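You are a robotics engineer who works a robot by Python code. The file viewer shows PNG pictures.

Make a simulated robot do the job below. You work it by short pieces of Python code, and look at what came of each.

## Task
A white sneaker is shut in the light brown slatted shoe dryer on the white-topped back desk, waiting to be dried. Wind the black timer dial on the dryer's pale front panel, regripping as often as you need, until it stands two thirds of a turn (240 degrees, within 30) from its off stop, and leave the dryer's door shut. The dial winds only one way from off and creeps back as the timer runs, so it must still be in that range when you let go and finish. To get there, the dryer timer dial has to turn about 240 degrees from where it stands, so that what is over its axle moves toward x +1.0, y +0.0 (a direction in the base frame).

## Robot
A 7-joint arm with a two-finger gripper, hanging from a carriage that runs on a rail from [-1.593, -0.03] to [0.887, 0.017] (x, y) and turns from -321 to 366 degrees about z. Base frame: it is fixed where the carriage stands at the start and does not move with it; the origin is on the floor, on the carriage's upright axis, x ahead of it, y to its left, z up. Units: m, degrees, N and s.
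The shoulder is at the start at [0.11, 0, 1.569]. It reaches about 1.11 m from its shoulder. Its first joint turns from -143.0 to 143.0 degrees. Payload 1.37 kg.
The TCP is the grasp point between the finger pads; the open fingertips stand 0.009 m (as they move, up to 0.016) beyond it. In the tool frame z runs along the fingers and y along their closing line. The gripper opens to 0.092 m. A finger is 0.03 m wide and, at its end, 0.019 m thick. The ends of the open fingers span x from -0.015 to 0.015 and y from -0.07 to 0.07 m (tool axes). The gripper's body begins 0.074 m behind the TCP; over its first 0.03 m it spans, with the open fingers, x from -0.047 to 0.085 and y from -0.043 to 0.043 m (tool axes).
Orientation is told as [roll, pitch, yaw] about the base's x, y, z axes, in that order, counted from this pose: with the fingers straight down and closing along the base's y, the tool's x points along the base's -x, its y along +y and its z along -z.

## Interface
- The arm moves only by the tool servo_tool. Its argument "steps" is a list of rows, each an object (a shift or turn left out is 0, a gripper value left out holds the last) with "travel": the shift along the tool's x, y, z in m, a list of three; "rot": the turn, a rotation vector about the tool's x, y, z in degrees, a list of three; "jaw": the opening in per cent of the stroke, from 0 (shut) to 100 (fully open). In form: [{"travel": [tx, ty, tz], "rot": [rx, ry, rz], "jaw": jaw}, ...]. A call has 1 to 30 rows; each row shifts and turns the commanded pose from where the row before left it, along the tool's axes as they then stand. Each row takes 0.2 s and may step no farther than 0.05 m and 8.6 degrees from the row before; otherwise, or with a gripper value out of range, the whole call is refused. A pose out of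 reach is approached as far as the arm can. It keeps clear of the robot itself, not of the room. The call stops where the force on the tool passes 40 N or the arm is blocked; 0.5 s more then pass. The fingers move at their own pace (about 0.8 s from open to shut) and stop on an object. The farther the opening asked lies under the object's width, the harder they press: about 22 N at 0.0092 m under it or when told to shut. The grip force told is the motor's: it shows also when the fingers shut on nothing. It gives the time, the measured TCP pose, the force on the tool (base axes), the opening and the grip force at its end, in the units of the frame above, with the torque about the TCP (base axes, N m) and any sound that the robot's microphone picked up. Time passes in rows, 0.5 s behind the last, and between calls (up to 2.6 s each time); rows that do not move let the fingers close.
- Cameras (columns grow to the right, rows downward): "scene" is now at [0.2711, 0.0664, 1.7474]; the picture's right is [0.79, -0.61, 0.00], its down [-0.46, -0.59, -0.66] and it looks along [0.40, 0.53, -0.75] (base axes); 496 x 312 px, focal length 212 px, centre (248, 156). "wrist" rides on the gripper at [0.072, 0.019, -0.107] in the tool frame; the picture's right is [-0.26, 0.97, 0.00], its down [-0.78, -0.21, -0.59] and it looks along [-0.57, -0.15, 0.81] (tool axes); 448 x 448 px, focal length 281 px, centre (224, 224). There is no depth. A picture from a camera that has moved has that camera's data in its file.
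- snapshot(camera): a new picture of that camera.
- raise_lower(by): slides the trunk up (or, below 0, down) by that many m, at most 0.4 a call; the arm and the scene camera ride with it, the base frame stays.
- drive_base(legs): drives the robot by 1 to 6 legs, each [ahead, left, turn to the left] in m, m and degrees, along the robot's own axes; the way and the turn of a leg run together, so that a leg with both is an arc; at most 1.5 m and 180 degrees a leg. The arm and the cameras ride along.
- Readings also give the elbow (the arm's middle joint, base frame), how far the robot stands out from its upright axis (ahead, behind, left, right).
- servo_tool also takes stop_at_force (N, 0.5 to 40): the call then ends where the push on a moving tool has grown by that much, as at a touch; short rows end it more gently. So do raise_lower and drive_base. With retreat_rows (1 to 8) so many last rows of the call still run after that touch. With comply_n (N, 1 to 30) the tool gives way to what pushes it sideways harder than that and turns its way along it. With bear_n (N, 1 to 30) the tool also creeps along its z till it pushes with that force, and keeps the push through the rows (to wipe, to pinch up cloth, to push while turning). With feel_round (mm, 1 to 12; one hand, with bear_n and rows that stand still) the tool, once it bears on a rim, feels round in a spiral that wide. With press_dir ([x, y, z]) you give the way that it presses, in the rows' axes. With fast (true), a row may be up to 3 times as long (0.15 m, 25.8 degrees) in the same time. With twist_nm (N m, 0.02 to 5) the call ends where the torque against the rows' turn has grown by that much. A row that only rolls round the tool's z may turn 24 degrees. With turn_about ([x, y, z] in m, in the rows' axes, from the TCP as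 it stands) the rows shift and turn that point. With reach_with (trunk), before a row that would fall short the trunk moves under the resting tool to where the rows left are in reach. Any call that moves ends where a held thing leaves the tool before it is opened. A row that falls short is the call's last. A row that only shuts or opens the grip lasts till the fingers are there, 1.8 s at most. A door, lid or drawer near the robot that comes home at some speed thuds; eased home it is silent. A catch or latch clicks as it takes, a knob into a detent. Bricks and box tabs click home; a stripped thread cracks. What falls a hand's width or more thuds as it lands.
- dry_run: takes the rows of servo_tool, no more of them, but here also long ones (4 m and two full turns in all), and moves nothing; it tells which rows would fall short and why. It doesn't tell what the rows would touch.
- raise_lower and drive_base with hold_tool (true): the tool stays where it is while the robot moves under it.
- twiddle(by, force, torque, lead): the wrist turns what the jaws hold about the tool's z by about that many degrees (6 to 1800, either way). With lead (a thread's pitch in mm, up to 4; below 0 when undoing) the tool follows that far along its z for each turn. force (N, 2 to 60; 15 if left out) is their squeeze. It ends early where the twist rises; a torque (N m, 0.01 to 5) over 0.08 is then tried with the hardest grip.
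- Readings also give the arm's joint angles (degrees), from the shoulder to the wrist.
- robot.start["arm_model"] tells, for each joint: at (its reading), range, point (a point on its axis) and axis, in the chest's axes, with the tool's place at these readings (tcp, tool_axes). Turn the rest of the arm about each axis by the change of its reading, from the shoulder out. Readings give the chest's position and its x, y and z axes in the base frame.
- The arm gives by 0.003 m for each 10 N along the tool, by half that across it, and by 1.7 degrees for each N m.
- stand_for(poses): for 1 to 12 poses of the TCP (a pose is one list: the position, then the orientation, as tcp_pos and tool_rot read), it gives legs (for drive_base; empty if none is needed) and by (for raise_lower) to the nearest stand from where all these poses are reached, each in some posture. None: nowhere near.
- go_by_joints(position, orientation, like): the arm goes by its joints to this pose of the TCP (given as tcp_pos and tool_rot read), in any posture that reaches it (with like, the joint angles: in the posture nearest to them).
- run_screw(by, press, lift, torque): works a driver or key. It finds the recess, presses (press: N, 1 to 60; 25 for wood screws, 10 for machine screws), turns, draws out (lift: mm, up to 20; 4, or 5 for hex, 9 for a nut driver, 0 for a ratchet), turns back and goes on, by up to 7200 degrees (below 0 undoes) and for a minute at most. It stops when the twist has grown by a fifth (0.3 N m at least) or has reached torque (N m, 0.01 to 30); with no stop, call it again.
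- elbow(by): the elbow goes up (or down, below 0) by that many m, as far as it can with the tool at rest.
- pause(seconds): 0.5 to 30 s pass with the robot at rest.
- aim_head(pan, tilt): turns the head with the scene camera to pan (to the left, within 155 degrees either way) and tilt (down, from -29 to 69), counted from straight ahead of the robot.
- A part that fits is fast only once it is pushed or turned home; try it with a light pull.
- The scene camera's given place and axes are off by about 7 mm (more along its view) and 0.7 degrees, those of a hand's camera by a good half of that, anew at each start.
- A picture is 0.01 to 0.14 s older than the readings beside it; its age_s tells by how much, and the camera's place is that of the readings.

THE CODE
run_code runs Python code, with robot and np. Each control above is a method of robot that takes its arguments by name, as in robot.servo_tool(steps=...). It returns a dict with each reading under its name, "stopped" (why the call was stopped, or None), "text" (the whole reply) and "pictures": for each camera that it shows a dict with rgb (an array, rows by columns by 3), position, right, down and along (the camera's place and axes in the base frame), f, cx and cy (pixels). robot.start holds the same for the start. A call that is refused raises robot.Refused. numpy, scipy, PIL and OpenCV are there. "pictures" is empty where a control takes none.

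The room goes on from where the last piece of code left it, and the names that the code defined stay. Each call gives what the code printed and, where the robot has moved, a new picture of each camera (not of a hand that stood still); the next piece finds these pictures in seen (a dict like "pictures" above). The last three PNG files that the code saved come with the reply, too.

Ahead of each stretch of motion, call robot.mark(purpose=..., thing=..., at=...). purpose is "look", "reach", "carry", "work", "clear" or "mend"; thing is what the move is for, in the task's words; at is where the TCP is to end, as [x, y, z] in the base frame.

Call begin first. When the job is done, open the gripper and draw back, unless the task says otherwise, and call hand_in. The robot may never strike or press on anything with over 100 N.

Request:
begin()

```text
The code runs in /workdir/runs/start0.
time: 0.0
tcp_pos: [0.7992, -0.0082, 1.2988]
tool_rot: [0.0, -0.1, 0.0]
force: [-0.3, 0.1, 0.1]
wrist_torque: [-0.01, -0.01, -0.02]
opening: 0.0915
gripper_force: 0.0
joint angles: [29.9, 35.3, -18.8, 3.3, 10.8, -38.6, 11.5]
elbow: [0.577, -0.0554, 1.5251]
trunk travel left (down, up): [-0.401, 0.18]
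robot x, y, heading: [0.0011, -0.0005, 0.1]
stands out: [0.859, 0.14, 0.132, 0.166]
chest position: [-0.0006, 0.0004, 1.4846]
chest axes: [[1.0, 0.0, 0.0], [0.0, 1.0, 0.0], [0.0, 0.0, 1.0]]
head pan, tilt: [52.4, 48.5]
at 0 s; pictures: scene, wrist
```

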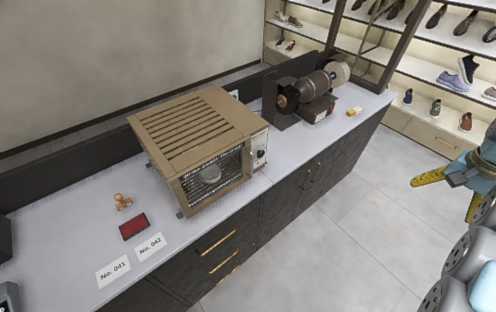

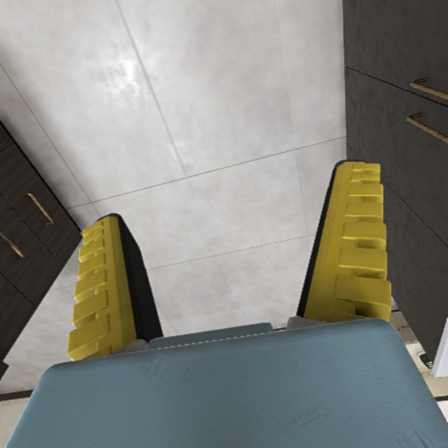

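```python
from PIL import Image
import pprint
s=robot.start
for k,v in s.items():
    if k not in('pictures','text'): print(k,v)
for c,p in s['pictures'].items():
    print(c,{k:v for k,v in p.items() if k!='rgb'})
def crop(p,box,sc,name):
    im=Image.fromarray(np.asarray(p['rgb']).astype(np.uint8)).crop(box)
    im=im.resize((im.width*sc,im.height*sc),Image.BICUBIC); im.save(name)
crop(s['pictures']['scene'],(0,0,496,312),3,'a.png')
crop(s['pictures']['scene'],(220,110,300,200),10,'b.png')
```

```text
stopped None
time 0.0
tcp_pos [0.7992, -0.0082, 1.2988]
tool_rot [0.0, -0.1, 0.0]
force [-0.3, 0.1, 0.1]
wrist_torque [-0.01, -0.01, -0.02]
opening 0.0915
gripper_force 0.0
joint angles [29.9, 35.3, -18.8, 3.3, 10.8, -38.6, 11.5]
elbow [0.577, -0.0554, 1.5251]
trunk travel left (down, up) [-0.401, 0.18]
robot x, y, heading [0.0011, -0.0005, 0.1]
stands out [0.859, 0.14, 0.132, 0.166]
chest position [-0.0006, 0.0004, 1.4846]
chest axes [[1.0, 0.0, 0.0], [0.0, 1.0, 0.0], [0.0, 0.0, 1.0]]
head pan, tilt [52.4, 48.5]
arm_model {'at': [29.86, 35.32, -18.82, 3.34, 10.76, -38.57, 11.51], 'range': [[-141.0, 141.0], [-24.0, 37.0], [-36.0, 36.0], [-17.0, 37.0], [-164.0, 164.0], [-39.0, 39.0], [-172.0, 172.0]], 'point': [[0.11, 0.0, 0.085], [0.2, -0.0516, -0.0782], [0.3216, -0.0961, -0.0417], [0.5773, -0.052, 0.0402], [0.6375, -0.0399, 0.0698], [0.7982, -0.0075, 0.0278], [0.7982, -0.0075, -0.0322]], 'axis': [[0.0, 0.0, -1.0], [-1.4935, -2.6018, 0.0], [0.4772, -0.2739, -1.9228], [0.4594, -3.9163, 0.6719], [0.8831, 0.1781, 0.4342], [0.5934, -2.9407, -0.0008], [0.0004, 0.0003, -1.0]], 'slides': [False, False, False, False, False, False, False], 'tcp': [0.7983, -0.0074, -0.1852], 'tool_axes': [[-1.0, 0.0018, -0.0004], [0.0018, 1.0, 0.0003], [0.0004, 0.0003, -1.0]]}
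scene {'position': array([0.2711, 0.0664, 1.7474]), 'right': array([ 0.7926, -0.6097,  0.    ]), 'down': array([-0.4566, -0.5936, -0.6627]), 'along': array([ 0.4041,  0.5252, -0.7489]), 'f': 212.3, 'cx': 248.0, 'cy': 156.0, 'age_s': 0.026}
wrist {'position': array([0.7262, 0.012 , 1.4073]), 'right': array([2.643e-01, 9.644e-01, 9.000e-04]), 'down': array([ 0.7786, -0.214 ,  0.5899]), 'along': array([ 0.5691, -0.1552, -0.8074]), 'f': 280.6, 'cx': 224.0, 'cy': 224.0, 'age_s': 0.023}
at 0 s; pictures: a.png, b.png
```

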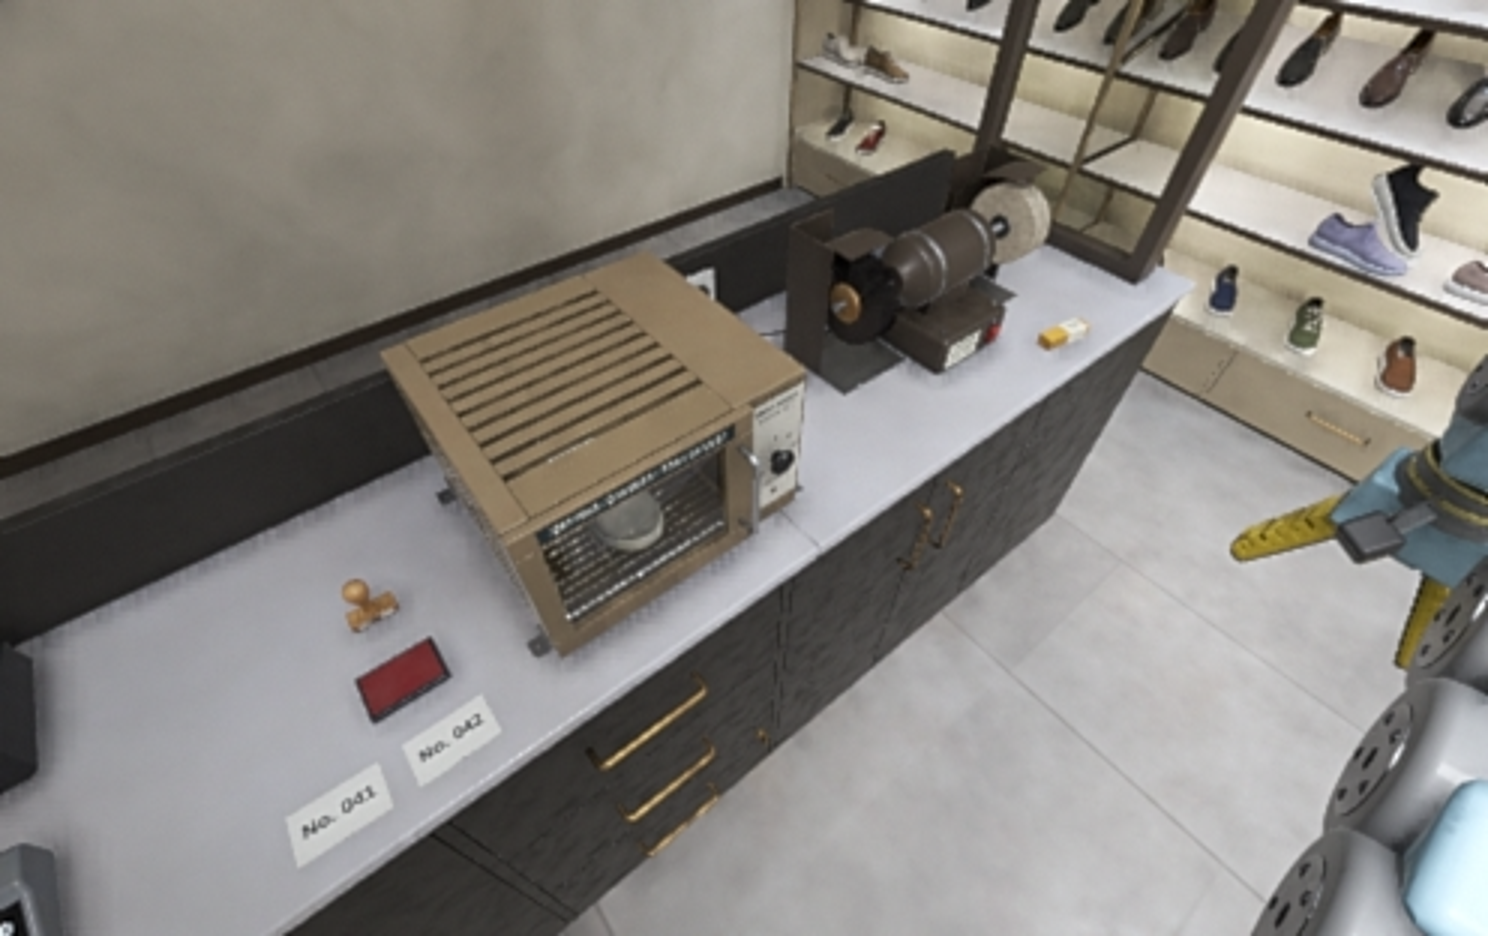

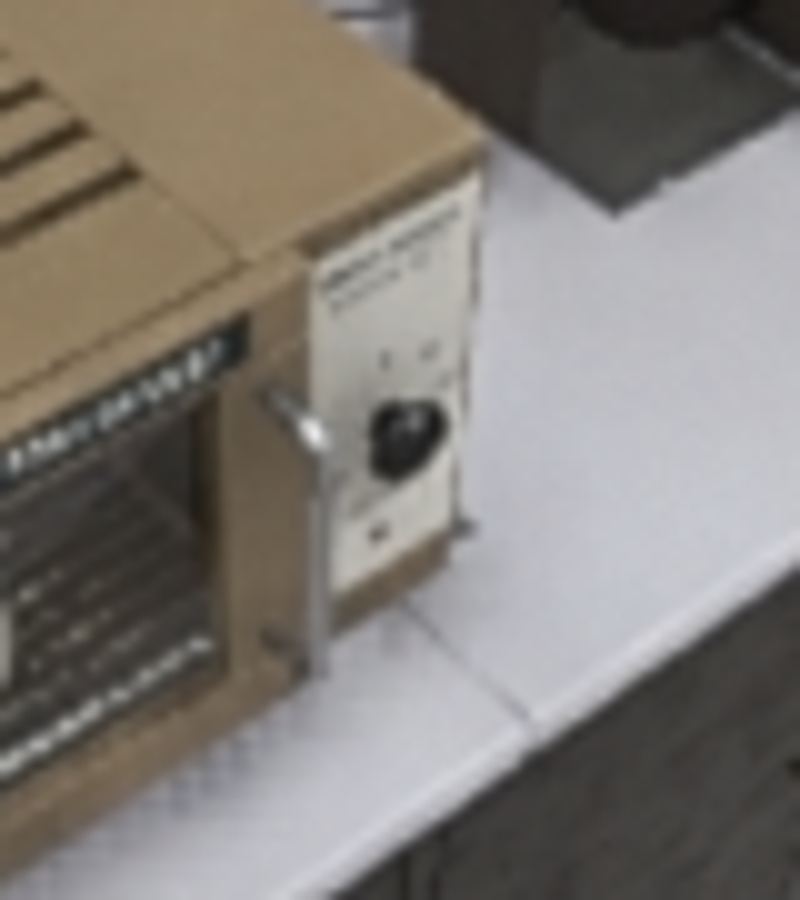

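```python
P0=s['pictures']['scene']
def ray(p,u,v):
    d=np.array(p['along'])+(u-p['cx'])/p['f']*np.array(p['right'])+(v-p['cy'])/p['f']*np.array(p['down'])
    return np.array(p['position']),d/np.linalg.norm(d)
def hit(p,u,v,ax,val):
    o,d=ray(p,u,v); return o+d*(val-o[ax])/d[ax]
def proj(p,X):
    r=np.array(X)-p['position']; z=r@p['along']
    return np.array([p['cx']+p['f']*(r@p['right'])/z,p['cy']+p['f']*(r@p['down'])/z])
np.set_printoptions(precision=4,suppress=True)
for uv in [(1055,515),(945,607),(720,795),(570,920)]:
    print('floor',hit(P0,uv[0]/3,uv[1]/3,2,0))
for h in (0.8,0.85,0.9,0.95,1.0):
    print(h,'edge',[hit(P0,u/3,v/3,2,h) for u,v in[(1190,286),(820,548),(500,772),(275,930)]])
    print('  dryer bottom',[hit(P0,u/3,v/3,2,h) for u,v in[(562,657),(794,498)]])
for h in (1.1,1.15,1.2,1.25):
    print(h,'top',[hit(P0,u/3,v/3,2,h) for u,v in[(383,353),(648,251),(805,372),(500,535)]])
print(ray(P0,260.8,154))
# average a few snapshots
ims=[robot.snapshot(camera='scene') for i in range(4)]
print(ims[0].keys())
print(ims[-1]['text'])
```

```text
floor [1.9301 0.4687 0.    ]
floor [1.3557 0.4638 0.    ]
floor [0.4954 0.4569 0.    ]
floor [0.0755 0.4541 0.    ]
0.8 edge [array([2.116, 0.52 , 0.8  ]), array([0.7736, 0.4966, 0.8   ]), array([0.1666, 0.4893, 0.8   ]), array([-0.1224,  0.4852,  0.8   ])]
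  dryer bottom [array([0.3133, 0.5907, 0.8   ]), array([0.8113, 0.6121, 0.8   ])]
0.85 edge [array([2.0187, 0.496 , 0.85  ]), array([0.747 , 0.4739, 0.85  ]), array([0.1721, 0.4669, 0.85  ]), array([-0.1017,  0.4631,  0.85  ])]
  dryer bottom [array([0.3111, 0.563 , 0.85  ]), array([0.7828, 0.5833, 0.85  ])]
0.9 edge [array([1.9213, 0.4721, 0.9   ]), array([0.7205, 0.4512, 0.9   ]), array([0.1776, 0.4446, 0.9   ]), array([-0.0809,  0.441 ,  0.9   ])]
  dryer bottom [array([0.3088, 0.5354, 0.9   ]), array([0.7543, 0.5545, 0.9   ])]
0.95 edge [array([1.8239, 0.4482, 0.95  ]), array([0.694 , 0.4285, 0.95  ]), array([0.1831, 0.4223, 0.95  ]), array([-0.0601,  0.4189,  0.95  ])]
  dryer bottom [array([0.3066, 0.5077, 0.95  ]), array([0.7258, 0.5257, 0.95  ])]
1.0 edge [array([1.7266, 0.4242, 1.    ]), array([0.6675, 0.4058, 1.    ]), array([0.1887, 0.4   , 1.    ]), array([-0.0394,  0.3968,  1.    ])]
  dryer bottom [array([0.3044, 0.48  , 1.    ]), array([0.6973, 0.4969, 1.    ])]
1.1 top [array([0.3095, 1.0726, 1.1   ]), array([0.8159, 1.0804, 1.1   ]), array([0.8186, 0.6213, 1.1   ]), array([0.3126, 0.6171, 1.1   ])]
1.15 top [array([0.3065, 0.9949, 1.15  ]), array([0.7738, 1.0021, 1.15  ]), array([0.7763, 0.5784, 1.15  ]), array([0.3094, 0.5746, 1.15  ])]
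1.2 top [array([0.3035, 0.9172, 1.2   ]), array([0.7317, 0.9238, 1.2   ]), array([0.734 , 0.5356, 1.2   ]), array([0.3062, 0.532 , 1.2   ])]
1.25 top [array([0.3006, 0.8395, 1.25  ]), array([0.6897, 0.8455, 1.25  ]), array([0.6917, 0.4927, 1.25  ]), array([0.3029, 0.4895, 1.25  ])]
(array([0.2711, 0.0664, 1.7474]), array([ 0.4553,  0.4931, -0.7413]))
dict_keys(['stopped', 'text', 'taken', 'pictures'])
taken
at 0 s; pictures: none, as the robot has not moved
```

```python
from scipy.spatial.transform import Rotation as Rot
R0=np.diag([-1.,1,-1])
def R_of(rpy): return Rot.from_euler('xyz',rpy,degrees=True).as_matrix()@R0
def rpy_of(R): return Rot.from_matrix(R@R0.T).as_euler('xyz',degrees=True)
for ps in ([90],[0],[-90],[180],[-90,-30,30,90,150]):
    poses=[[0.70,y,1.05,90,p,0] for p in ps for y in (0.38,0.535)]
    try:
        r=robot.stand_for(poses=poses); print(ps,{k:v for k,v in r.items() if k!='pictures'})
    except Exception as e: print(ps,e)
Rc=R_of(s['tool_rot']);pc=np.array(s['tcp_pos'])
for p in (90,0,-90):
    Rt=R_of([90,p,0]);pt=np.array([0.70,0.40,1.05])
    r=robot.dry_run(steps=[{'travel':list(Rc.T@(pt-pc)),'rot':list(Rot.from_matrix(Rc.T@Rt).as_rotvec(degrees=True))}])
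    print(p,{k:v for k,v in r.items() if k!='pictures'})
avg=np.mean([i['pictures']['scene']['rgb'].astype(float) for i in ims],0)
crop({'rgb':avg},(240,125,280,175),18,'b.png')
```

```text
[90] {'stopped': None, 'text': 'legs: []\nby: -0.3', 'legs': [], 'by': -0.3}
[0] {'stopped': None, 'text': 'legs: []\nby: -0.3', 'legs': [], 'by': -0.3}
[-90] {'stopped': None, 'text': 'legs: []\nby: -0.3', 'legs': [], 'by': -0.3}
[180] {'stopped': None, 'text': 'legs: []\nby: -0.3', 'legs': [], 'by': -0.3}
[-90, -30, 30, 90, 150] {'stopped': None, 'text': 'legs: []\nby: -0.3', 'legs': [], 'by': -0.3}
90 {'stopped': None, 'text': 'would fall short: row 1 (row 1: joint 6 at its end (1 is at the shoulder); short by 0.338 m and 83.0 degrees; another posture of the arm reaches the last pose; with reach_with the robot looks for a place from which the rows are in reach)', 'would fall short': 'row 1 (row 1: joint 6 at its end (1 is at the shoulder); short by 0.338 m and 83.0 degrees; another posture of the arm reaches the last pose; with reach_with the robot looks for a place from which the rows are in reach)'}
0 {'stopped': None, 'text': 'every row is in reach', 'every row is in reach': ''}
-90 {'stopped': None, 'text': 'every row is in reach', 'every row is in reach': ''}
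at 0 s; pictures: scene, wrist, b.png
```

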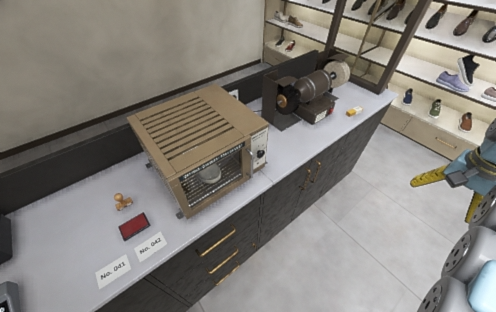

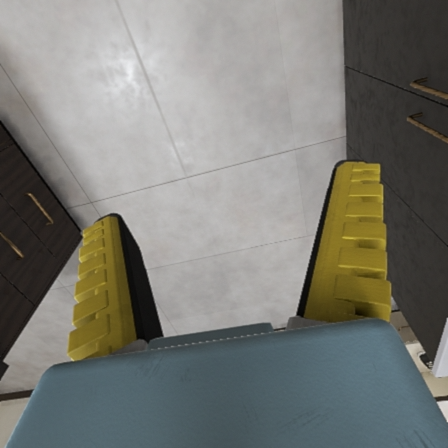

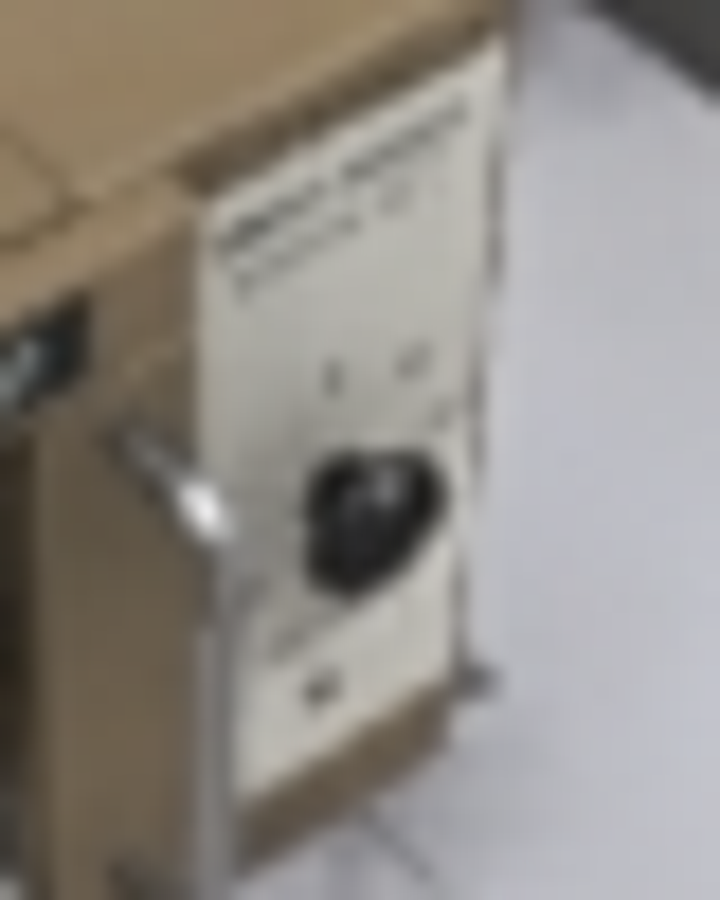

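```python
from scipy.optimize import least_squares
M=s['arm_model']; q0=np.array(M['at']); rng=np.array(M['range']); PT=np.array(M['point']); AX=np.array(M['axis'])
def fk(q,full=False):
    R=np.eye(3);t=np.zeros(3);pts=[]
    for i in range(7):
        pts.append(R@PT[i]+t)
        Ri=Rot.from_rotvec(AX[i]*np.radians(q[i]-q0[i])).as_matrix()
        ti=PT[i]-Ri@PT[i]
        t=R@ti+t;R=R@Ri
    p=R@np.array(M['tcp'])+t; Rt=R@np.array(M['tool_axes']).T
    return (p,Rt,np.array(pts)) if full else (p,Rt)
def ik(p,R,qi,w=1e-4):
    sc=np.linalg.norm(AX,axis=1)
    def f(q):
        a,b=fk(q); return np.r_[a-p,0.3*Rot.from_matrix(b@R.T).as_rotvec(),w*(q-qi)*sc/57]
    r=least_squares(f,np.clip(qi,rng[:,0]+.01,rng[:,1]-.01),bounds=(rng[:,0],rng[:,1]))
    return r.x,np.linalg.norm(r.fun[:6])
W0=s['pictures']['wrist']
print('other desk',hit(W0,82,233,2,0),hit(W0,0,120,2,0),'this',hit(W0,346,66,2,0))
for dz in (0,-0.2,-0.3,-0.38):
  ch=np.array([0,0,1.4846+dz])
  for p in (0,-90):
    Rt=R_of([90,p,0]);pt=np.array([0.70,0.40,1.05])-ch
    q=q0.copy();pa,Ra=fk(q0); rv=Rot.from_matrix(Ra.T@Rt).as_rotvec()
    for a in np.linspace(0,1,15)[1:]:
        q,e=ik(pa+(pt-pa)*a,Ra@Rot.from_rotvec(rv*a).as_matrix(),q,1e-2)
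    print(dz,p,q.round(1),round(e,4),'elbow',fk(q,True)[2][3]+ch)
    q,e=ik(pt+[0,.135,0],Rt,q,1e-2);print('    ',q.round(1),round(e,4),fk(q,True)[2][3]+ch)
```

```text
other desk [ 1.5473 -1.1477  0.    ] [ 0.8215 -1.1472  0.    ] this [1.0296 0.4871 0.    ]
0 0 [ -8.9  16.9   2.3   0.9  95.4 -28.8 -35.8] 0.0093 elbow [0.5351 0.067  1.1692]
     [-24.2  18.2   4.3  -1.3 105.7 -25.2 -41.1] 0.0458 [0.5228 0.1655 1.1938]
0 -90 [  -7.9   16.8    1.7    1.1   94.7  -28.6 -125.2] 0.0097 elbow [0.5346 0.0653 1.1675]
     [ -24.2   18.2    4.3   -1.3  105.6  -25.2 -131.1] 0.0458 [0.5228 0.1654 1.1938]
-0.2 0 [ 29.3  18.1 -25.8   6.1  62.7 -24.6   0.2] 0.0002 elbow [0.5405 0.0271 1.0497]
     [ -1.1  21.1 -12.2   5.6  80.2 -22.1  -2.5] 0.0016 [0.5609 0.1425 1.0569]
-0.2 -90 [ 29.3  19.7 -25.3   3.2  69.2 -23.3 -97.9] 0.0003 elbow [0.5527 0.017  1.0707]
     [ -0.2  21.8 -12.7   3.7  83.  -21.7 -98.3] 0.0013 [0.5661 0.1399 1.0699]
-0.3 0 [ 32.6  22.3 -29.4   5.9  66.3 -23.4  11.1] 0.0001 elbow [0.554  0.0173 1.0215]
     [  5.5  24.3 -17.8   6.1  74.7 -21.1  11.5] 0.0009 [0.5734 0.1358 1.0247]
-0.3 -90 [ 32.6  24.6 -28.7   2.1  76.6 -22.  -90.5] 0.0002 elbow [0.5633 0.0073 1.0514]
     [  6.3  25.6 -18.    2.9  81.9 -20.4 -89.3] 0.0007 [0.5789 0.1308 1.0487]
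-0.38 0 [ 32.1  26.6 -29.2   6.   73.3 -22.8  19.9] 0.0001 elbow [0.5651 0.0128 1.0012]
     [  6.1  27.7 -18.3   5.8  76.2 -20.8  19.9] 0.0007 [0.5815 0.1338 1.0076]
-0.38 -90 [ 32.4  27.1 -29.2   5.1  75.6 -22.5 -72.8] 0.0002 elbow [0.5656 0.0104 1.0086]
     [  6.4  28.  -18.4   5.   77.9 -20.6 -72.7] 0.0007 [0.5819 0.1324 1.0135]
at 0 s; pictures: none, as the robot has not moved
```

```python
robot.mark(purpose='reach',thing='timer dial',at=[0.70,0.535,1.05])
r=robot.raise_lower(by=-0.27)
print(r['text'])
def snap(c,n=4):
    L=[robot.snapshot(camera=c)['pictures'][c] for i in range(n)]
    p=dict(L[-1]);p['rgb']=np.mean([l['rgb'].astype(float) for l in L],0);return p
P1=snap('scene');print({k:v for k,v in P1.items() if k!='rgb'})
crop(P1,(0,0,496,312),3,'a.png')
crop(P1,(235,65,285,135),14,'b.png')
```

```text
time: 3.8
tcp_pos: [0.7994, -0.0073, 1.0297]
tool_rot: [0.0, -0.1, 0.0]
force: [0.3, 0.0, -0.2]
wrist_torque: [0.02, 0.02, 0.0]
opening: 0.0915
gripper_force: 0.0
joint angles: [29.8, 35.4, -18.8, 3.3, 10.8, -38.6, 11.5]
elbow: [0.5772, -0.053, 1.2533]
trunk travel left (down, up): [-0.131, 0.45]
robot x, y, heading: [0.0011, -0.0005, 0.1]
stands out: [0.859, 0.14, 0.132, 0.165]
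chest position: [-0.0003, -0.0003, 1.2139]
chest axes: [[1.0, 0.0, 0.0001], [0.0, 1.0, 0.0], [-0.0001, 0.0, 1.0]]
head pan, tilt: [52.4, 48.5]
{'position': array([0.2711, 0.0663, 1.4769]), 'right': array([ 0.7926, -0.6098,  0.    ]), 'down': array([-0.4566, -0.5936, -0.6627]), 'along': array([ 0.4041,  0.5252, -0.7489]), 'f': 212.3, 'cx': 248.0, 'cy': 156.0, 'age_s': 0.038}
at 4 s; pictures: scene, wrist, a.png, b.png
```

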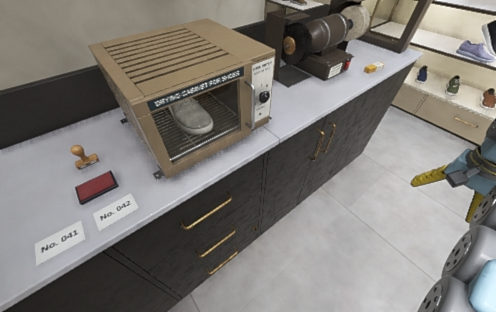

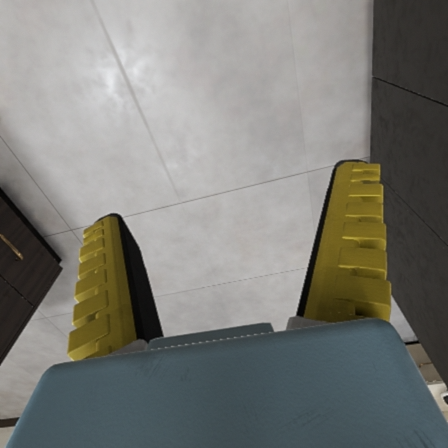

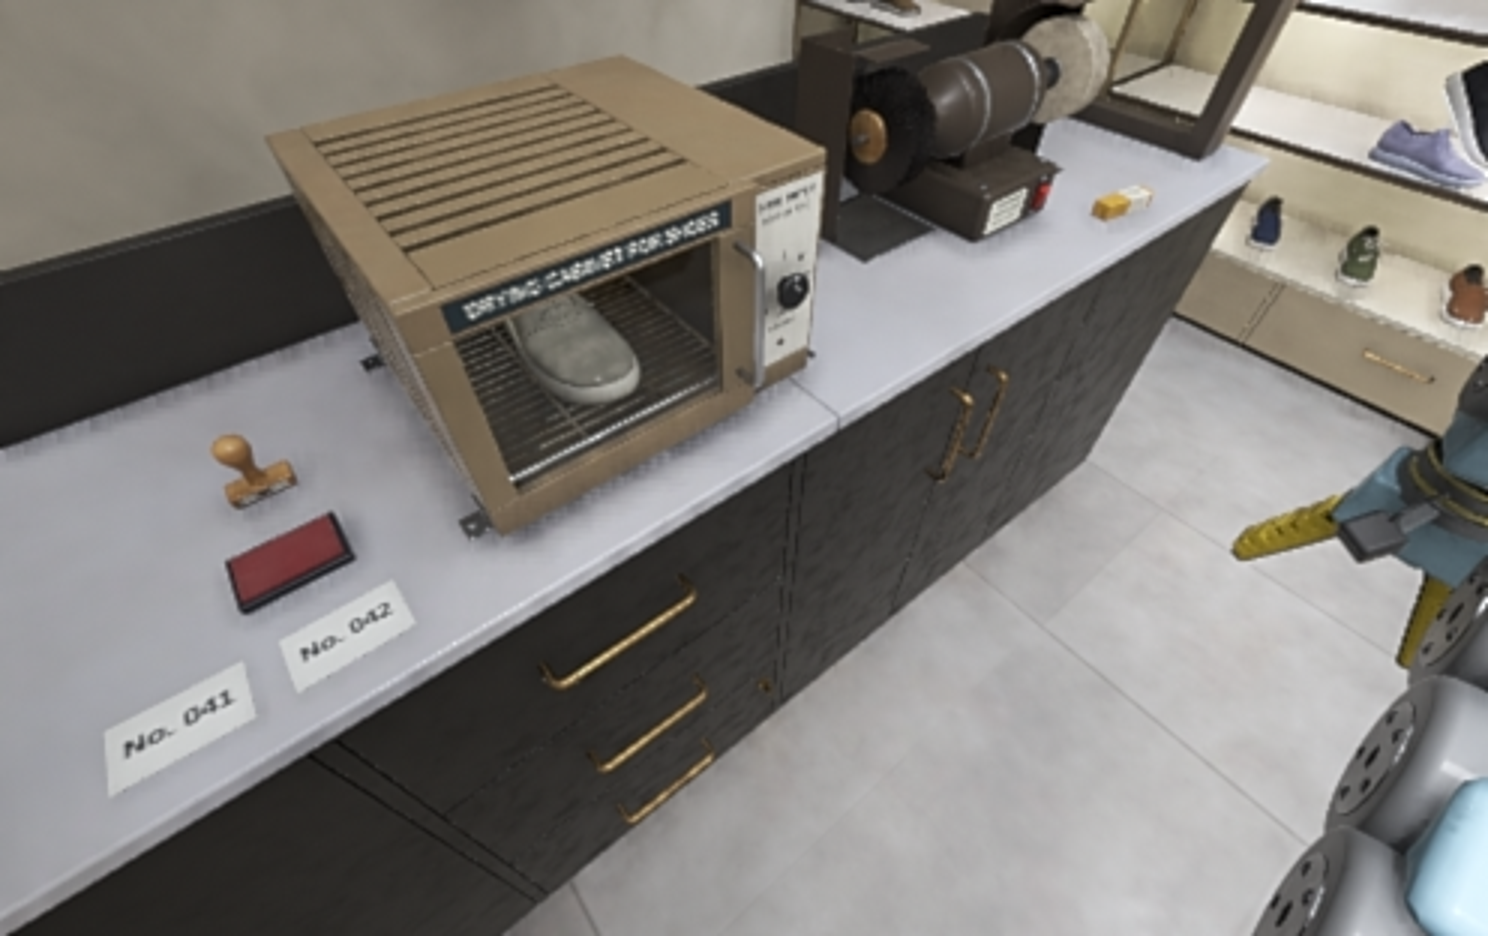

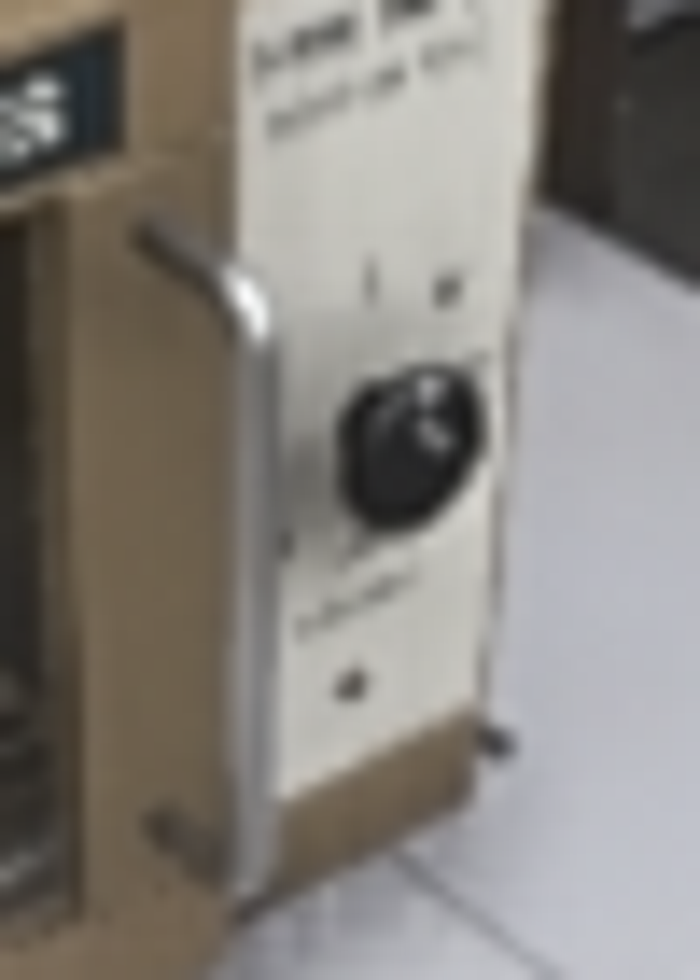

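```python
def tri(obs):
    A=np.zeros((3,3));b=np.zeros(3)
    for p,u,v in obs:
        o,d=ray(p,u,v);Q=np.eye(3)-np.outer(d,d);A+=Q;b+=Q@o
    X=np.linalg.solve(A,b);return X,[ (proj(p,X)-[u,v]).round(1) for p,u,v in obs]
a=lambda u,v:(P0,240+u/18,125+v/18)
b=lambda u,v:(P1,235+u/14,65+v/14)
A=lambda u,v:(P0,u/3,v/3);B=lambda u,v:(P1,u/3,v/3)
for n,o in dict(dial=[a(373,522),b(412,447)],lamp=[a(320,692),b(350,686)],zero=[a(333,378),b(372,283)],ten=[a(413,362),b(447,292)],
  hb=[a(122,438),b(145,232)],hbend=[a(205,512),b(250,305)],tfr=[A(805,372),B(825,150)],tbr=[A(648,251),B(621,54)],tbl=[A(383,353),B(266,136)],
  seam=[A(820,548),B(838,418)],card=[A(298,866),B(109,796)],card2=[A(483,696),B(394,581)],corner=[A(1192,285),B(1268,160)],doorbl=[A(562,657),B(502,535)]).items():
    print(n,*tri(o))
```

```text
dial [0.6707 0.4998 1.0963] [array([-0.,  0.]), array([0.1, 0. ])]
lamp [0.6706 0.5157 1.0199] [array([-0.2, -0. ]), array([0.2, 0. ])]
zero [0.6717 0.5175 1.1286] [array([-0.,  0.]), array([0.1, 0. ])]
ten [0.6971 0.5193 1.1165] [array([-0.2, -0. ]), array([0.2, 0. ])]
hb [0.5945 0.4964 1.1765] [array([-0.3,  0. ]), array([ 0.5, -0. ])]
hbend [0.6013 0.4745 1.1685] [array([0.1, 0. ]), array([-0.1,  0. ])]
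tfr [0.7125 0.5141 1.2252] [array([-0.,  0.]), array([0.1, 0. ])]
tbr [0.7118 0.8903 1.2219] [array([-0.3,  0. ]), array([ 0.4, -0. ])]
tbl [0.3016 0.8832 1.2219] [array([-0.2,  0.1]), array([ 0.2, -0.1])]
seam [0.693  0.4295 0.9501] [array([-0.3, -0. ]), array([0.4, 0.1])]
card [-0.026   0.4621  0.9554] [array([0., 0.]), array([ 0., -0.])]
card2 [0.2043 0.5136 0.9636] [array([ 0., -0.]), array([-0.,  0.])]
corner [1.8127 0.4421 0.9596] [array([0.1, 0.1]), array([-0.2, -0. ])]
doorbl [0.3055 0.4973 0.9688] [array([-0.1,  0. ]), array([ 0.1, -0. ])]
at 4 s; pictures: none, as the robot has not moved
```

```python
def rows_to(pc,Rc,pt,Rt,n=None,j0=None,j1=None,ease=True):
    pc=np.array(pc,float);pt=np.array(pt,float)
    rv=Rot.from_matrix(Rc.T@Rt).as_rotvec(degrees=True)
    if n is None: n=int(np.ceil(max(np.linalg.norm(pt-pc)/0.04,np.linalg.norm(rv)/7.5)))+3
    w=np.ones(n)
    if ease and n>=6: w[:2]=[.35,.7];w[-2:]=[.7,.35]
    al=np.cumsum(w)/w.sum();rows=[];p=pc;R=Rc
    for x in al:
        p2=pc+(pt-pc)*x;R2=Rc@Rot.from_rotvec(rv*x,degrees=True).as_matrix()
        row={'travel':[float(v) for v in R.T@(p2-p)],'rot':[float(v) for v in Rot.from_matrix(R.T@R2).as_rotvec(degrees=True)]}
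        if j1 is not None: row['jaw']=float(j1 if j0 is None else j0+(j1-j0)*x)
        rows.append(row);p,R=p2,R2
    return rows
last=r
Rg=R_of([90,-90,1.0]);print(Rg)
pt=np.array([0.673,0.40,1.096])
rows=rows_to(last['tcp_pos'],R_of(last['tool_rot']),pt,Rg,j1=66)
d=robot.dry_run(steps=rows);print(len(rows),d['text'])
d2=robot.dry_run(steps=rows+[{'travel':[0,0,0.1]},{'rot':[0,0,125]},{'rot':[0,0,130]},{'travel':[0,0,-0.12]}]);print(d2['text'])
if 'every row is in reach' in d and 'every row is in reach' in d2:
    robot.mark(purpose='reach',thing='timer dial',at=[0.671,0.498,1.096])
    last=robot.servo_tool(steps=rows);print(last['text'])
    W1=snap('wrist');P2=snap('scene');print({k:v for k,v in W1.items() if k!='rgb'})
    crop(W1,(0,0,448,448),3,'a.png');crop(P2,(220,40,380,170),7,'b.png')
```

```text
[[-0.     -0.9998 -0.0175]
 [ 0.     -0.0175  0.9998]
 [-1.      0.      0.    ]]
20 would fall short: row 6, 7, 8, 9, 10 (row 6: joint 3, 6 at its end (1 is at the shoulder); short by 0.003 m and 1.0 degrees; another posture of the arm reaches the last pose; with reach_with the robot looks for a place from which the rows are in reach)
would fall short: row 6, 7, 8, 9, 10, 11, 12, 13, 14, 15, 16, 17, 18, 24 (row 6: joint 3, 6 at its end (1 is at the shoulder); short by 0.003 m and 1.0 degrees; another posture of the arm reaches the last pose; with reach_with the robot looks for a place from which the rows are in reach)
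at 4 s; pictures: scene, wrist
```

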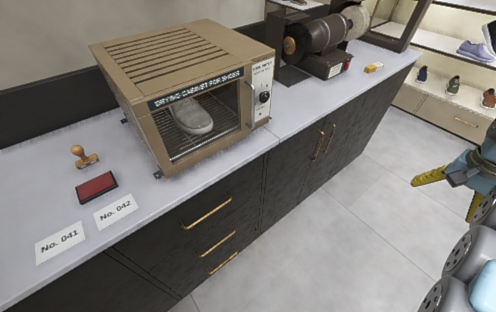

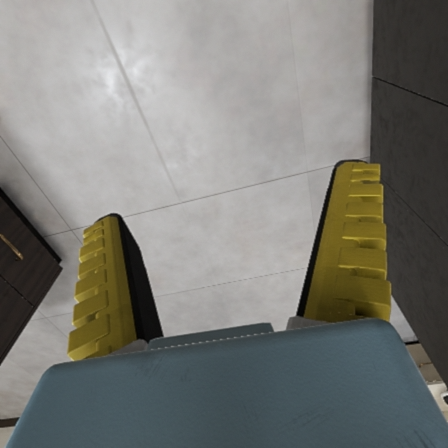

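```python
ch=np.array(last['chest position']);qc=np.array(last['joint angles'])
def rows_poses(poses,jaws=None):
    rows=[]
    for i in range(1,len(poses)):
        (p,R),(p2,R2)=poses[i-1],poses[i]
        row={'travel':[float(v) for v in R.T@(p2-p)],'rot':[float(v) for v in Rot.from_matrix(R.T@R2).as_rotvec(degrees=True)]}
        if jaws is not None: row['jaw']=float(jaws[i])
        rows.append(row)
    return rows
pc=np.array(last['tcp_pos']);Rc=R_of(last['tool_rot'])
def path(n,bulge,lag):
    w=np.ones(n);w[:2]=[.35,.7];w[-2:]=[.7,.35];al=np.r_[0,np.cumsum(w)/w.sum()]
    rv=Rot.from_matrix(Rc.T@Rg).as_rotvec()
    poses=[(pc+(pt-pc)*x+4*x*(1-x)*np.array(bulge),Rc@Rot.from_rotvec(rv*(x-lag*x*(1-x))).as_matrix()) for x in al]
    return poses,100+(66-100)*al
for bulge,lag in [([0,0,0],0),([0,0,0],0.3),([0,0,0],-0.3),([0.04,0,0],0),([0.04,0.03,0],0),([0,0,-0.04],0),([0.03,0.03,-0.03],0),([0.06,0.03,-0.02],0)]:
    poses,jaws=path(22,bulge,lag);rows=rows_poses(poses,jaws)
    q=qc.copy();Q=[]
    for p,R in poses[1:]:
        q,e=ik(p-ch,R,q,1e-2);Q.append(q)
    Q=np.array(Q)
    print(bulge,lag,q.round(0),Q[:,2].min().round(1),Q[:,5].min().round(1))
    print('   ',robot.dry_run(steps=rows)['text'][:150])
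    print('   ',robot.dry_run(steps=rows+[{'travel':[0,0,0.1]},{'rot':[0,0,120]},{'rot':[0,0,100]},{'rot':[0,0,20]},{'rot':[0,0,10]},{'rot':[0,0,10]},{'rot':[0,0,10]}])['text'][:150])
```

```text
[0, 0, 0] 0 [  35.   29.  -31.   -5.   99.  -22. -115.] -36.0 -38.0
    would fall short: row 7, 8, 9, 10, 12 (row 7: joint 3, 6 at its end (1 is at the shoulder); short by 0.008 m and 2.0 degrees; another posture of the a
    would fall short: row 7, 8, 9, 10, 11, 12, 13, 14, 15, 16, 17, 18, 19, 29 (row 7: joint 3, 6 at its end (1 is at the shoulder); short by 0.008 m and 2
[0, 0, 0] 0.3 [  36.   29.  -31.   -5.   97.  -22. -113.] -36.0 -38.2
    would fall short: row 8, 9, 10, 11, 12 (row 8: joint 3, 6 at its end (1 is at the shoulder); short by 0.012 m and 3.0 degrees; another posture of the 
    would fall short: row 8, 9, 10, 11, 12, 13, 14, 15, 16, 17, 18, 19, 20, 21, 29 (row 8: joint 3, 6 at its end (1 is at the shoulder); short by 0.012 m 
[0, 0, 0] -0.3 [  36.   29.  -31.   -5.   97.  -22. -112.] -36.0 -37.9
    would fall short: row 7, 8, 9 (row 7: joint 3, 6 at its end (1 is at the shoulder); short by 0.018 m and 6.0 degrees; another posture of the arm reach
    would fall short: row 7, 8, 9, 10, 11, 12, 13, 14, 15, 29 (row 7: joint 3, 6 at its end (1 is at the shoulder); short by 0.018 m and 6.0 degrees; anot
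[0.04, 0, 0] 0 [ 38.  22. -34.   6.  62. -23. -76.] -36.0 -38.1
    every row is in reach
    would fall short: row 29 (row 29: joint 3, 7 at its end (1 is at the shoulder); short by 0.003 m and 9.0 degrees; another posture of the arm reaches t
[0.04, 0.03, 0] 0 [ 37.  21. -34.   7.  59. -24. -73.] -36.0 -38.1
    every row is in reach
    would fall short: row 29 (row 29: joint 3, 7 at its end (1 is at the shoulder); short by 0.003 m and 9.0 degrees; another posture of the arm reaches t
[0, 0, -0.04] 0 [  35.   30.  -31.   -6.  102.  -22. -118.] -36.0 -37.9
    would fall short: row 7, 8, 9, 10, 11 (row 7: joint 3, 6 at its end (1 is at the shoulder); short by 0.019 m and 5.0 degrees; another posture of the a
    would fall short: row 7, 8, 9, 10, 11, 12, 13, 14, 15, 16, 17, 18, 19, 20, 21, 29 (row 7: joint 3, 6 at its end (1 is at the shoulder); short by 0.021
[0.03, 0.03, -0.03] 0 [ 38.  23. -33.   5.  65. -23. -78.] -36.0 -38.0
    every row is in reach
    would fall short: row 29 (row 29: joint 3, 7 at its end (1 is at the shoulder); short by 0.002 m and 10.0 degrees; another posture of the arm reaches 
[0.06, 0.03, -0.02] 0 [ 36.  19. -34.  10.  51. -26. -67.] -35.5 -38.2
    every row is in reach
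    would fall short: row 29 (row 29: joint 3, 7 at its end (1 is at the shoulder); short by 0.002 m and 10.0 degrees; another posture of the arm reaches
at 4 s; pictures: scene, wrist
```

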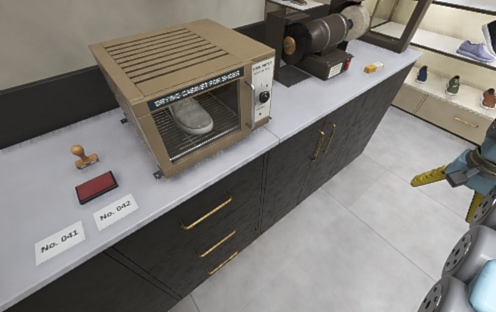

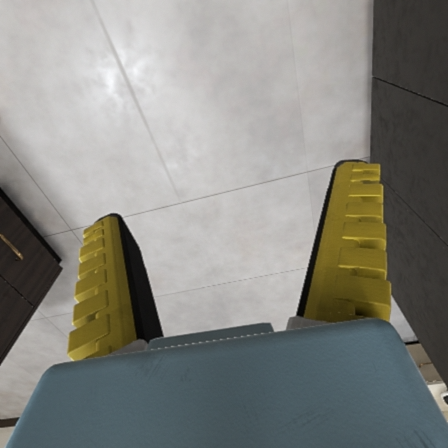

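```python
poses,jaws=path(22,[0.045,0.02,0],0);rows=rows_poses(poses,jaws)
d=robot.dry_run(steps=rows);print(d['text'])
if 'every row is in reach' in d:
    robot.mark(purpose='reach',thing='timer dial',at=[0.671,0.498,1.096])
    last=robot.servo_tool(steps=rows);print(last['text'])
    W1=snap('wrist');P2=snap('scene');print({k:v for k,v in W1.items() if k!='rgb'})
    crop(W1,(0,0,448,448),3,'a.png');crop(P2,(220,40,380,170),7,'b.png')
```

```text
every row is in reach
time: 8.8
tcp_pos: [0.6734, 0.3985, 1.0949]
tool_rot: [79.3, -89.8, 11.3]
force: [-0.2, -0.5, 0.4]
wrist_torque: [0.04, -0.01, -0.03]
opening: 0.0608
gripper_force: 1.6
joint angles: [24.2, 14.9, -29.7, 16.3, 45.7, -30.2, -60.7]
elbow: [0.4827, 0.0938, 0.9886]
joints allow a turn about the tool's z of: [230.0, -120.0]
trunk travel left (down, up): [-0.131, 0.45]
robot x, y, heading: [0.0011, -0.0005, 0.1]
stands out: [0.743, 0.14, 0.415, 0.123]
chest position: [-0.0004, -0.0003, 1.214]
chest axes: [[1.0, 0.0, 0.0], [0.0, 1.0, 0.0], [0.0, 0.0, 1.0]]
head pan, tilt: [52.4, 48.5]
{'position': array([0.6541, 0.2915, 1.0254]), 'right': array([-0.9635, -0.0117,  0.2676]), 'down': array([ 0.2238, -0.5847,  0.7798]), 'along': array([0.1474, 0.8113, 0.5659]), 'f': 280.6, 'cx': 224.0, 'cy': 224.0, 'age_s': 0.049}
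at 9 s; pictures: scene, wrist, a.png, b.png
```

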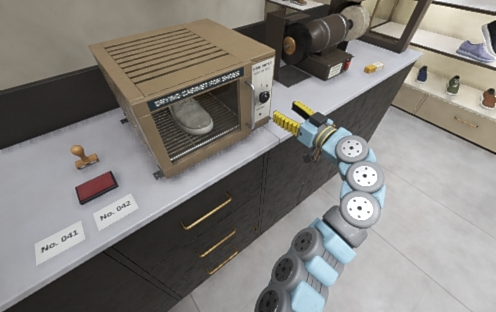

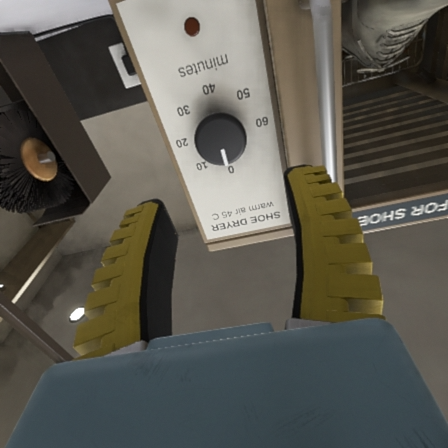

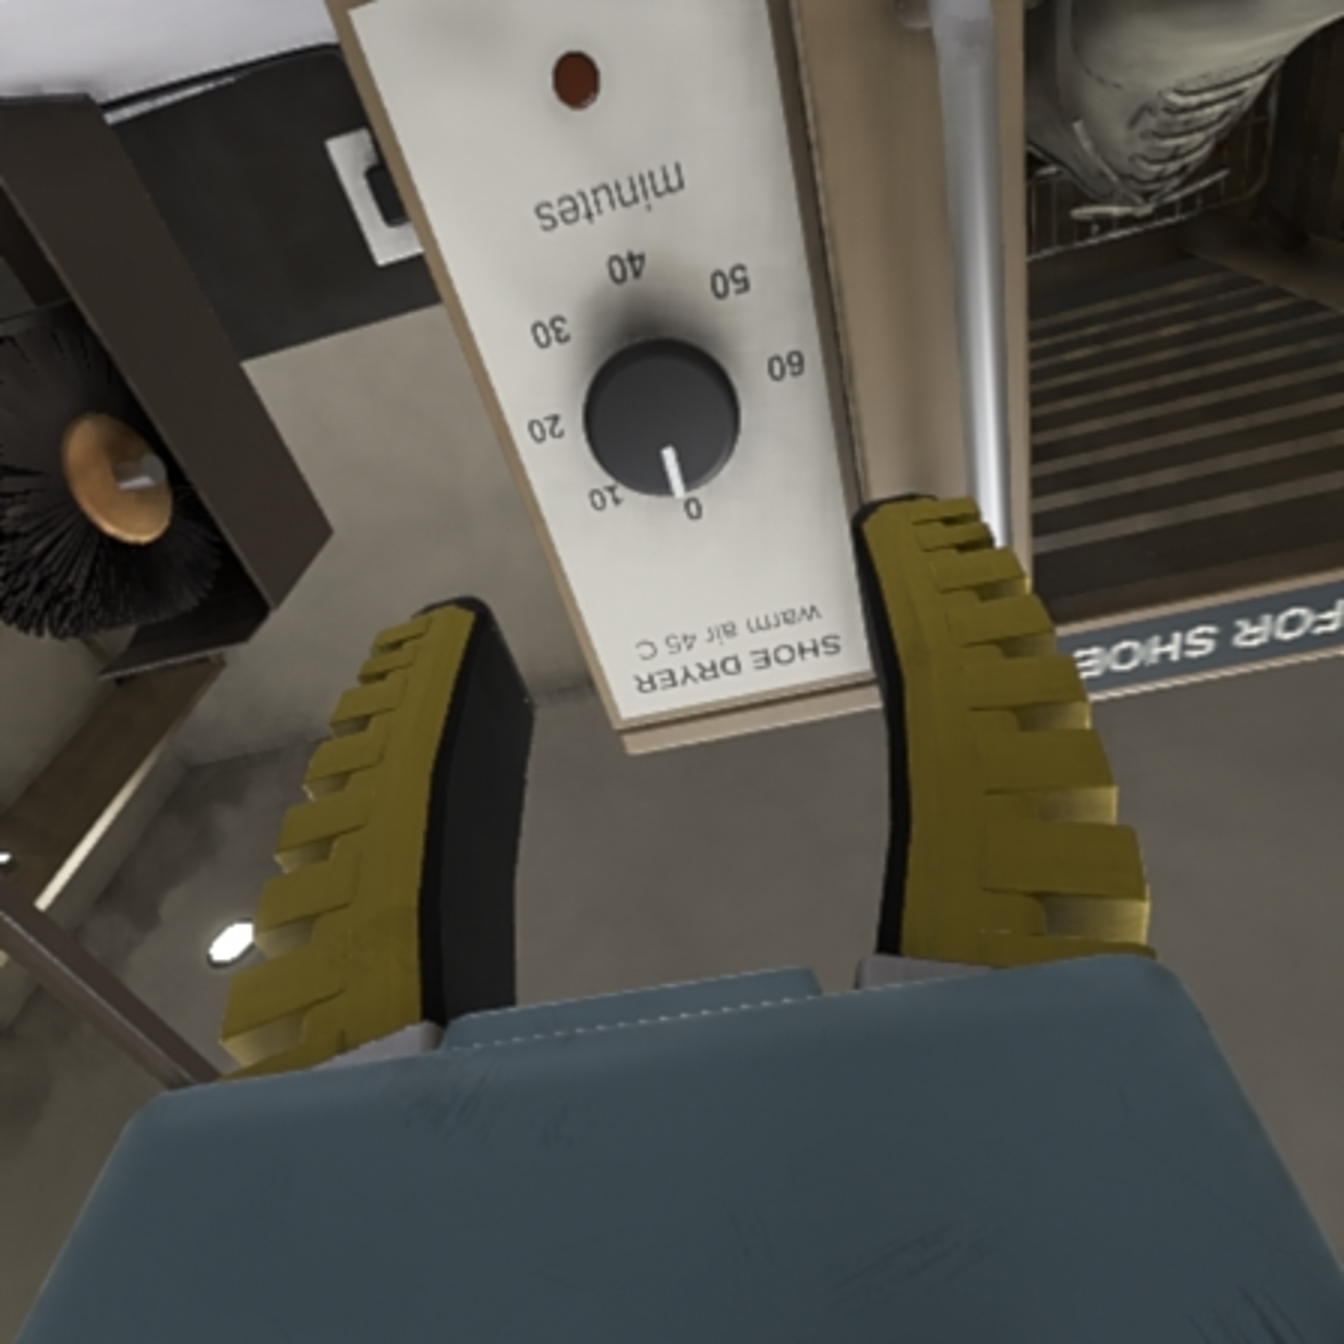

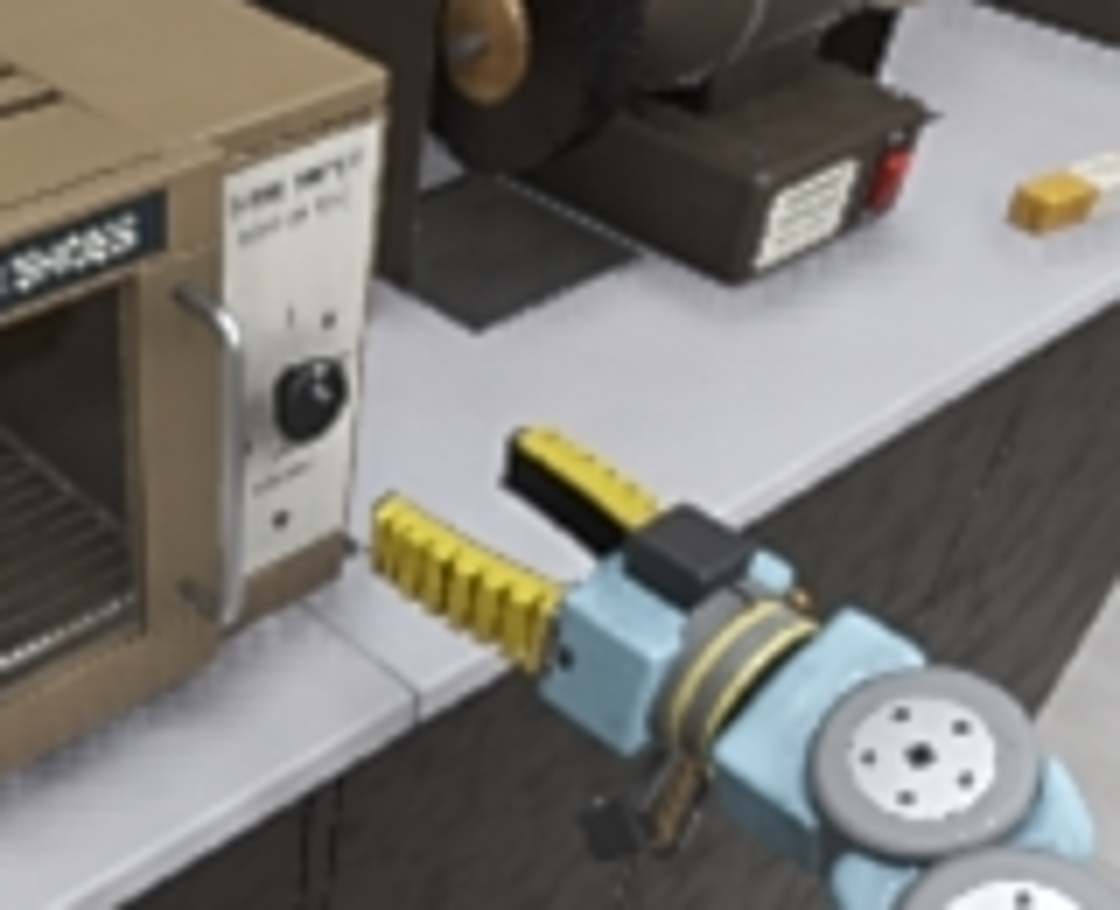

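```python
import cv2
w=lambda u,v:(W1,u/3,v/3)
for n,o in dict(dial=[a(373,522),b(412,447),w(662,417)],lamp=[a(320,692),b(350,686),w(576,80)],zero=[a(333,378),b(372,283),w(694,509)],ten=[a(413,362),b(447,292),w(605,498)],
  tfr=[A(805,372),B(825,150),w(630,755)],ptr=[a(505,38),w(621,720)]).items():
    print(n,*tri(o))
labs={0:(694,509),10:(605,498),20:(546,430),30:(550,332),40:(626,268),50:(730,282),60:(786,366)}
L=np.array([hit(W1,u/3,v/3,1,0.517) for u,v in labs.values()])
f=least_squares(lambda c:np.hypot(L[:,0]-c[0],L[:,2]-c[1])-c[2],[.67,1.09,.03]);print(f.x,f.fun)
print(np.degrees(np.arctan2(L[:,0]-f.x[0],L[:,2]-f.x[1]))%360)
print('panel corners',[hit(W1,u/3,v/3,1,0.517) for u,v in[(621,720),(870,671),(351,10),(768,0)]])
crop(W1,(180,100,260,180),12,'a.png')
crop(P1,(252,84,276,108),36,'b.png')
print('tcp in wrist',proj(W1,last['tcp_pos'])*3,'in scene',(proj(P2,last['tcp_pos'])-[220,40])*7)
Rn=R_of(last['tool_rot']);pn=np.array(last['tcp_pos'])
for sy in(-1,1):
  for sx in (-1,1):
    X=pn+Rn@[sx*0.015,sy*0.0304,0.012];print(sx,sy,proj(W1,X)*3,(proj(P2,X)-[220,40])*7)
```

```text
dial [0.6727 0.5015 1.0944] [array([ 0.1, -0.1]), array([0.2, 0.1]), array([ 0.8, -0.7])]
lamp [0.6705 0.5146 1.0218] [array([ 0. , -0.1]), array([ 0.4, -0.3]), array([ 2. , -3.1])]
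zero [0.6726 0.5179 1.1282] [array([ 0.1, -0.1]), array([ 0.2, -0. ]), array([ 0.8, -0.8])]
ten [0.6964 0.5181 1.1179] [array([-0.1, -0. ]), array([ 0.4, -0.2]), array([ 0.7, -0.9])]
tfr [0.7203 0.522  1.2185] [array([ 0. , -0.5]), array([0. , 0.8]), array([0.4, 0.4])]
ptr [0.7192 0.5213 1.2011] [array([-0.1,  0.1]), array([-0.4,  0.4])]
[0.6732 1.0951 0.0332] [ 0.     -0.0001 -0.0001  0.0002 -0.0001 -0.      0.    ]
[  0.3111  46.1148  90.5702 136.0475 179.905  225.7867 271.0892]
panel corners [array([0.7174, 0.517 , 1.1975]), array([0.6319, 0.517 , 1.2004]), array([0.714, 0.517, 0.999]), array([0.6292, 0.517 , 1.0208])]
tcp in wrist [663.8469 645.5847] in scene [473.3042 507.5609]
-1 -1 [524.4221 711.576 ] [508.8865 438.1127]
1 -1 [456.3237 570.4859] [497.9929 496.3091]
-1 1 [861.0912 636.9689] [404.5577 491.3402]
1 1 [833.5381 475.2469] [396.9525 549.9589]
at 9 s; pictures: a.png, b.png
```

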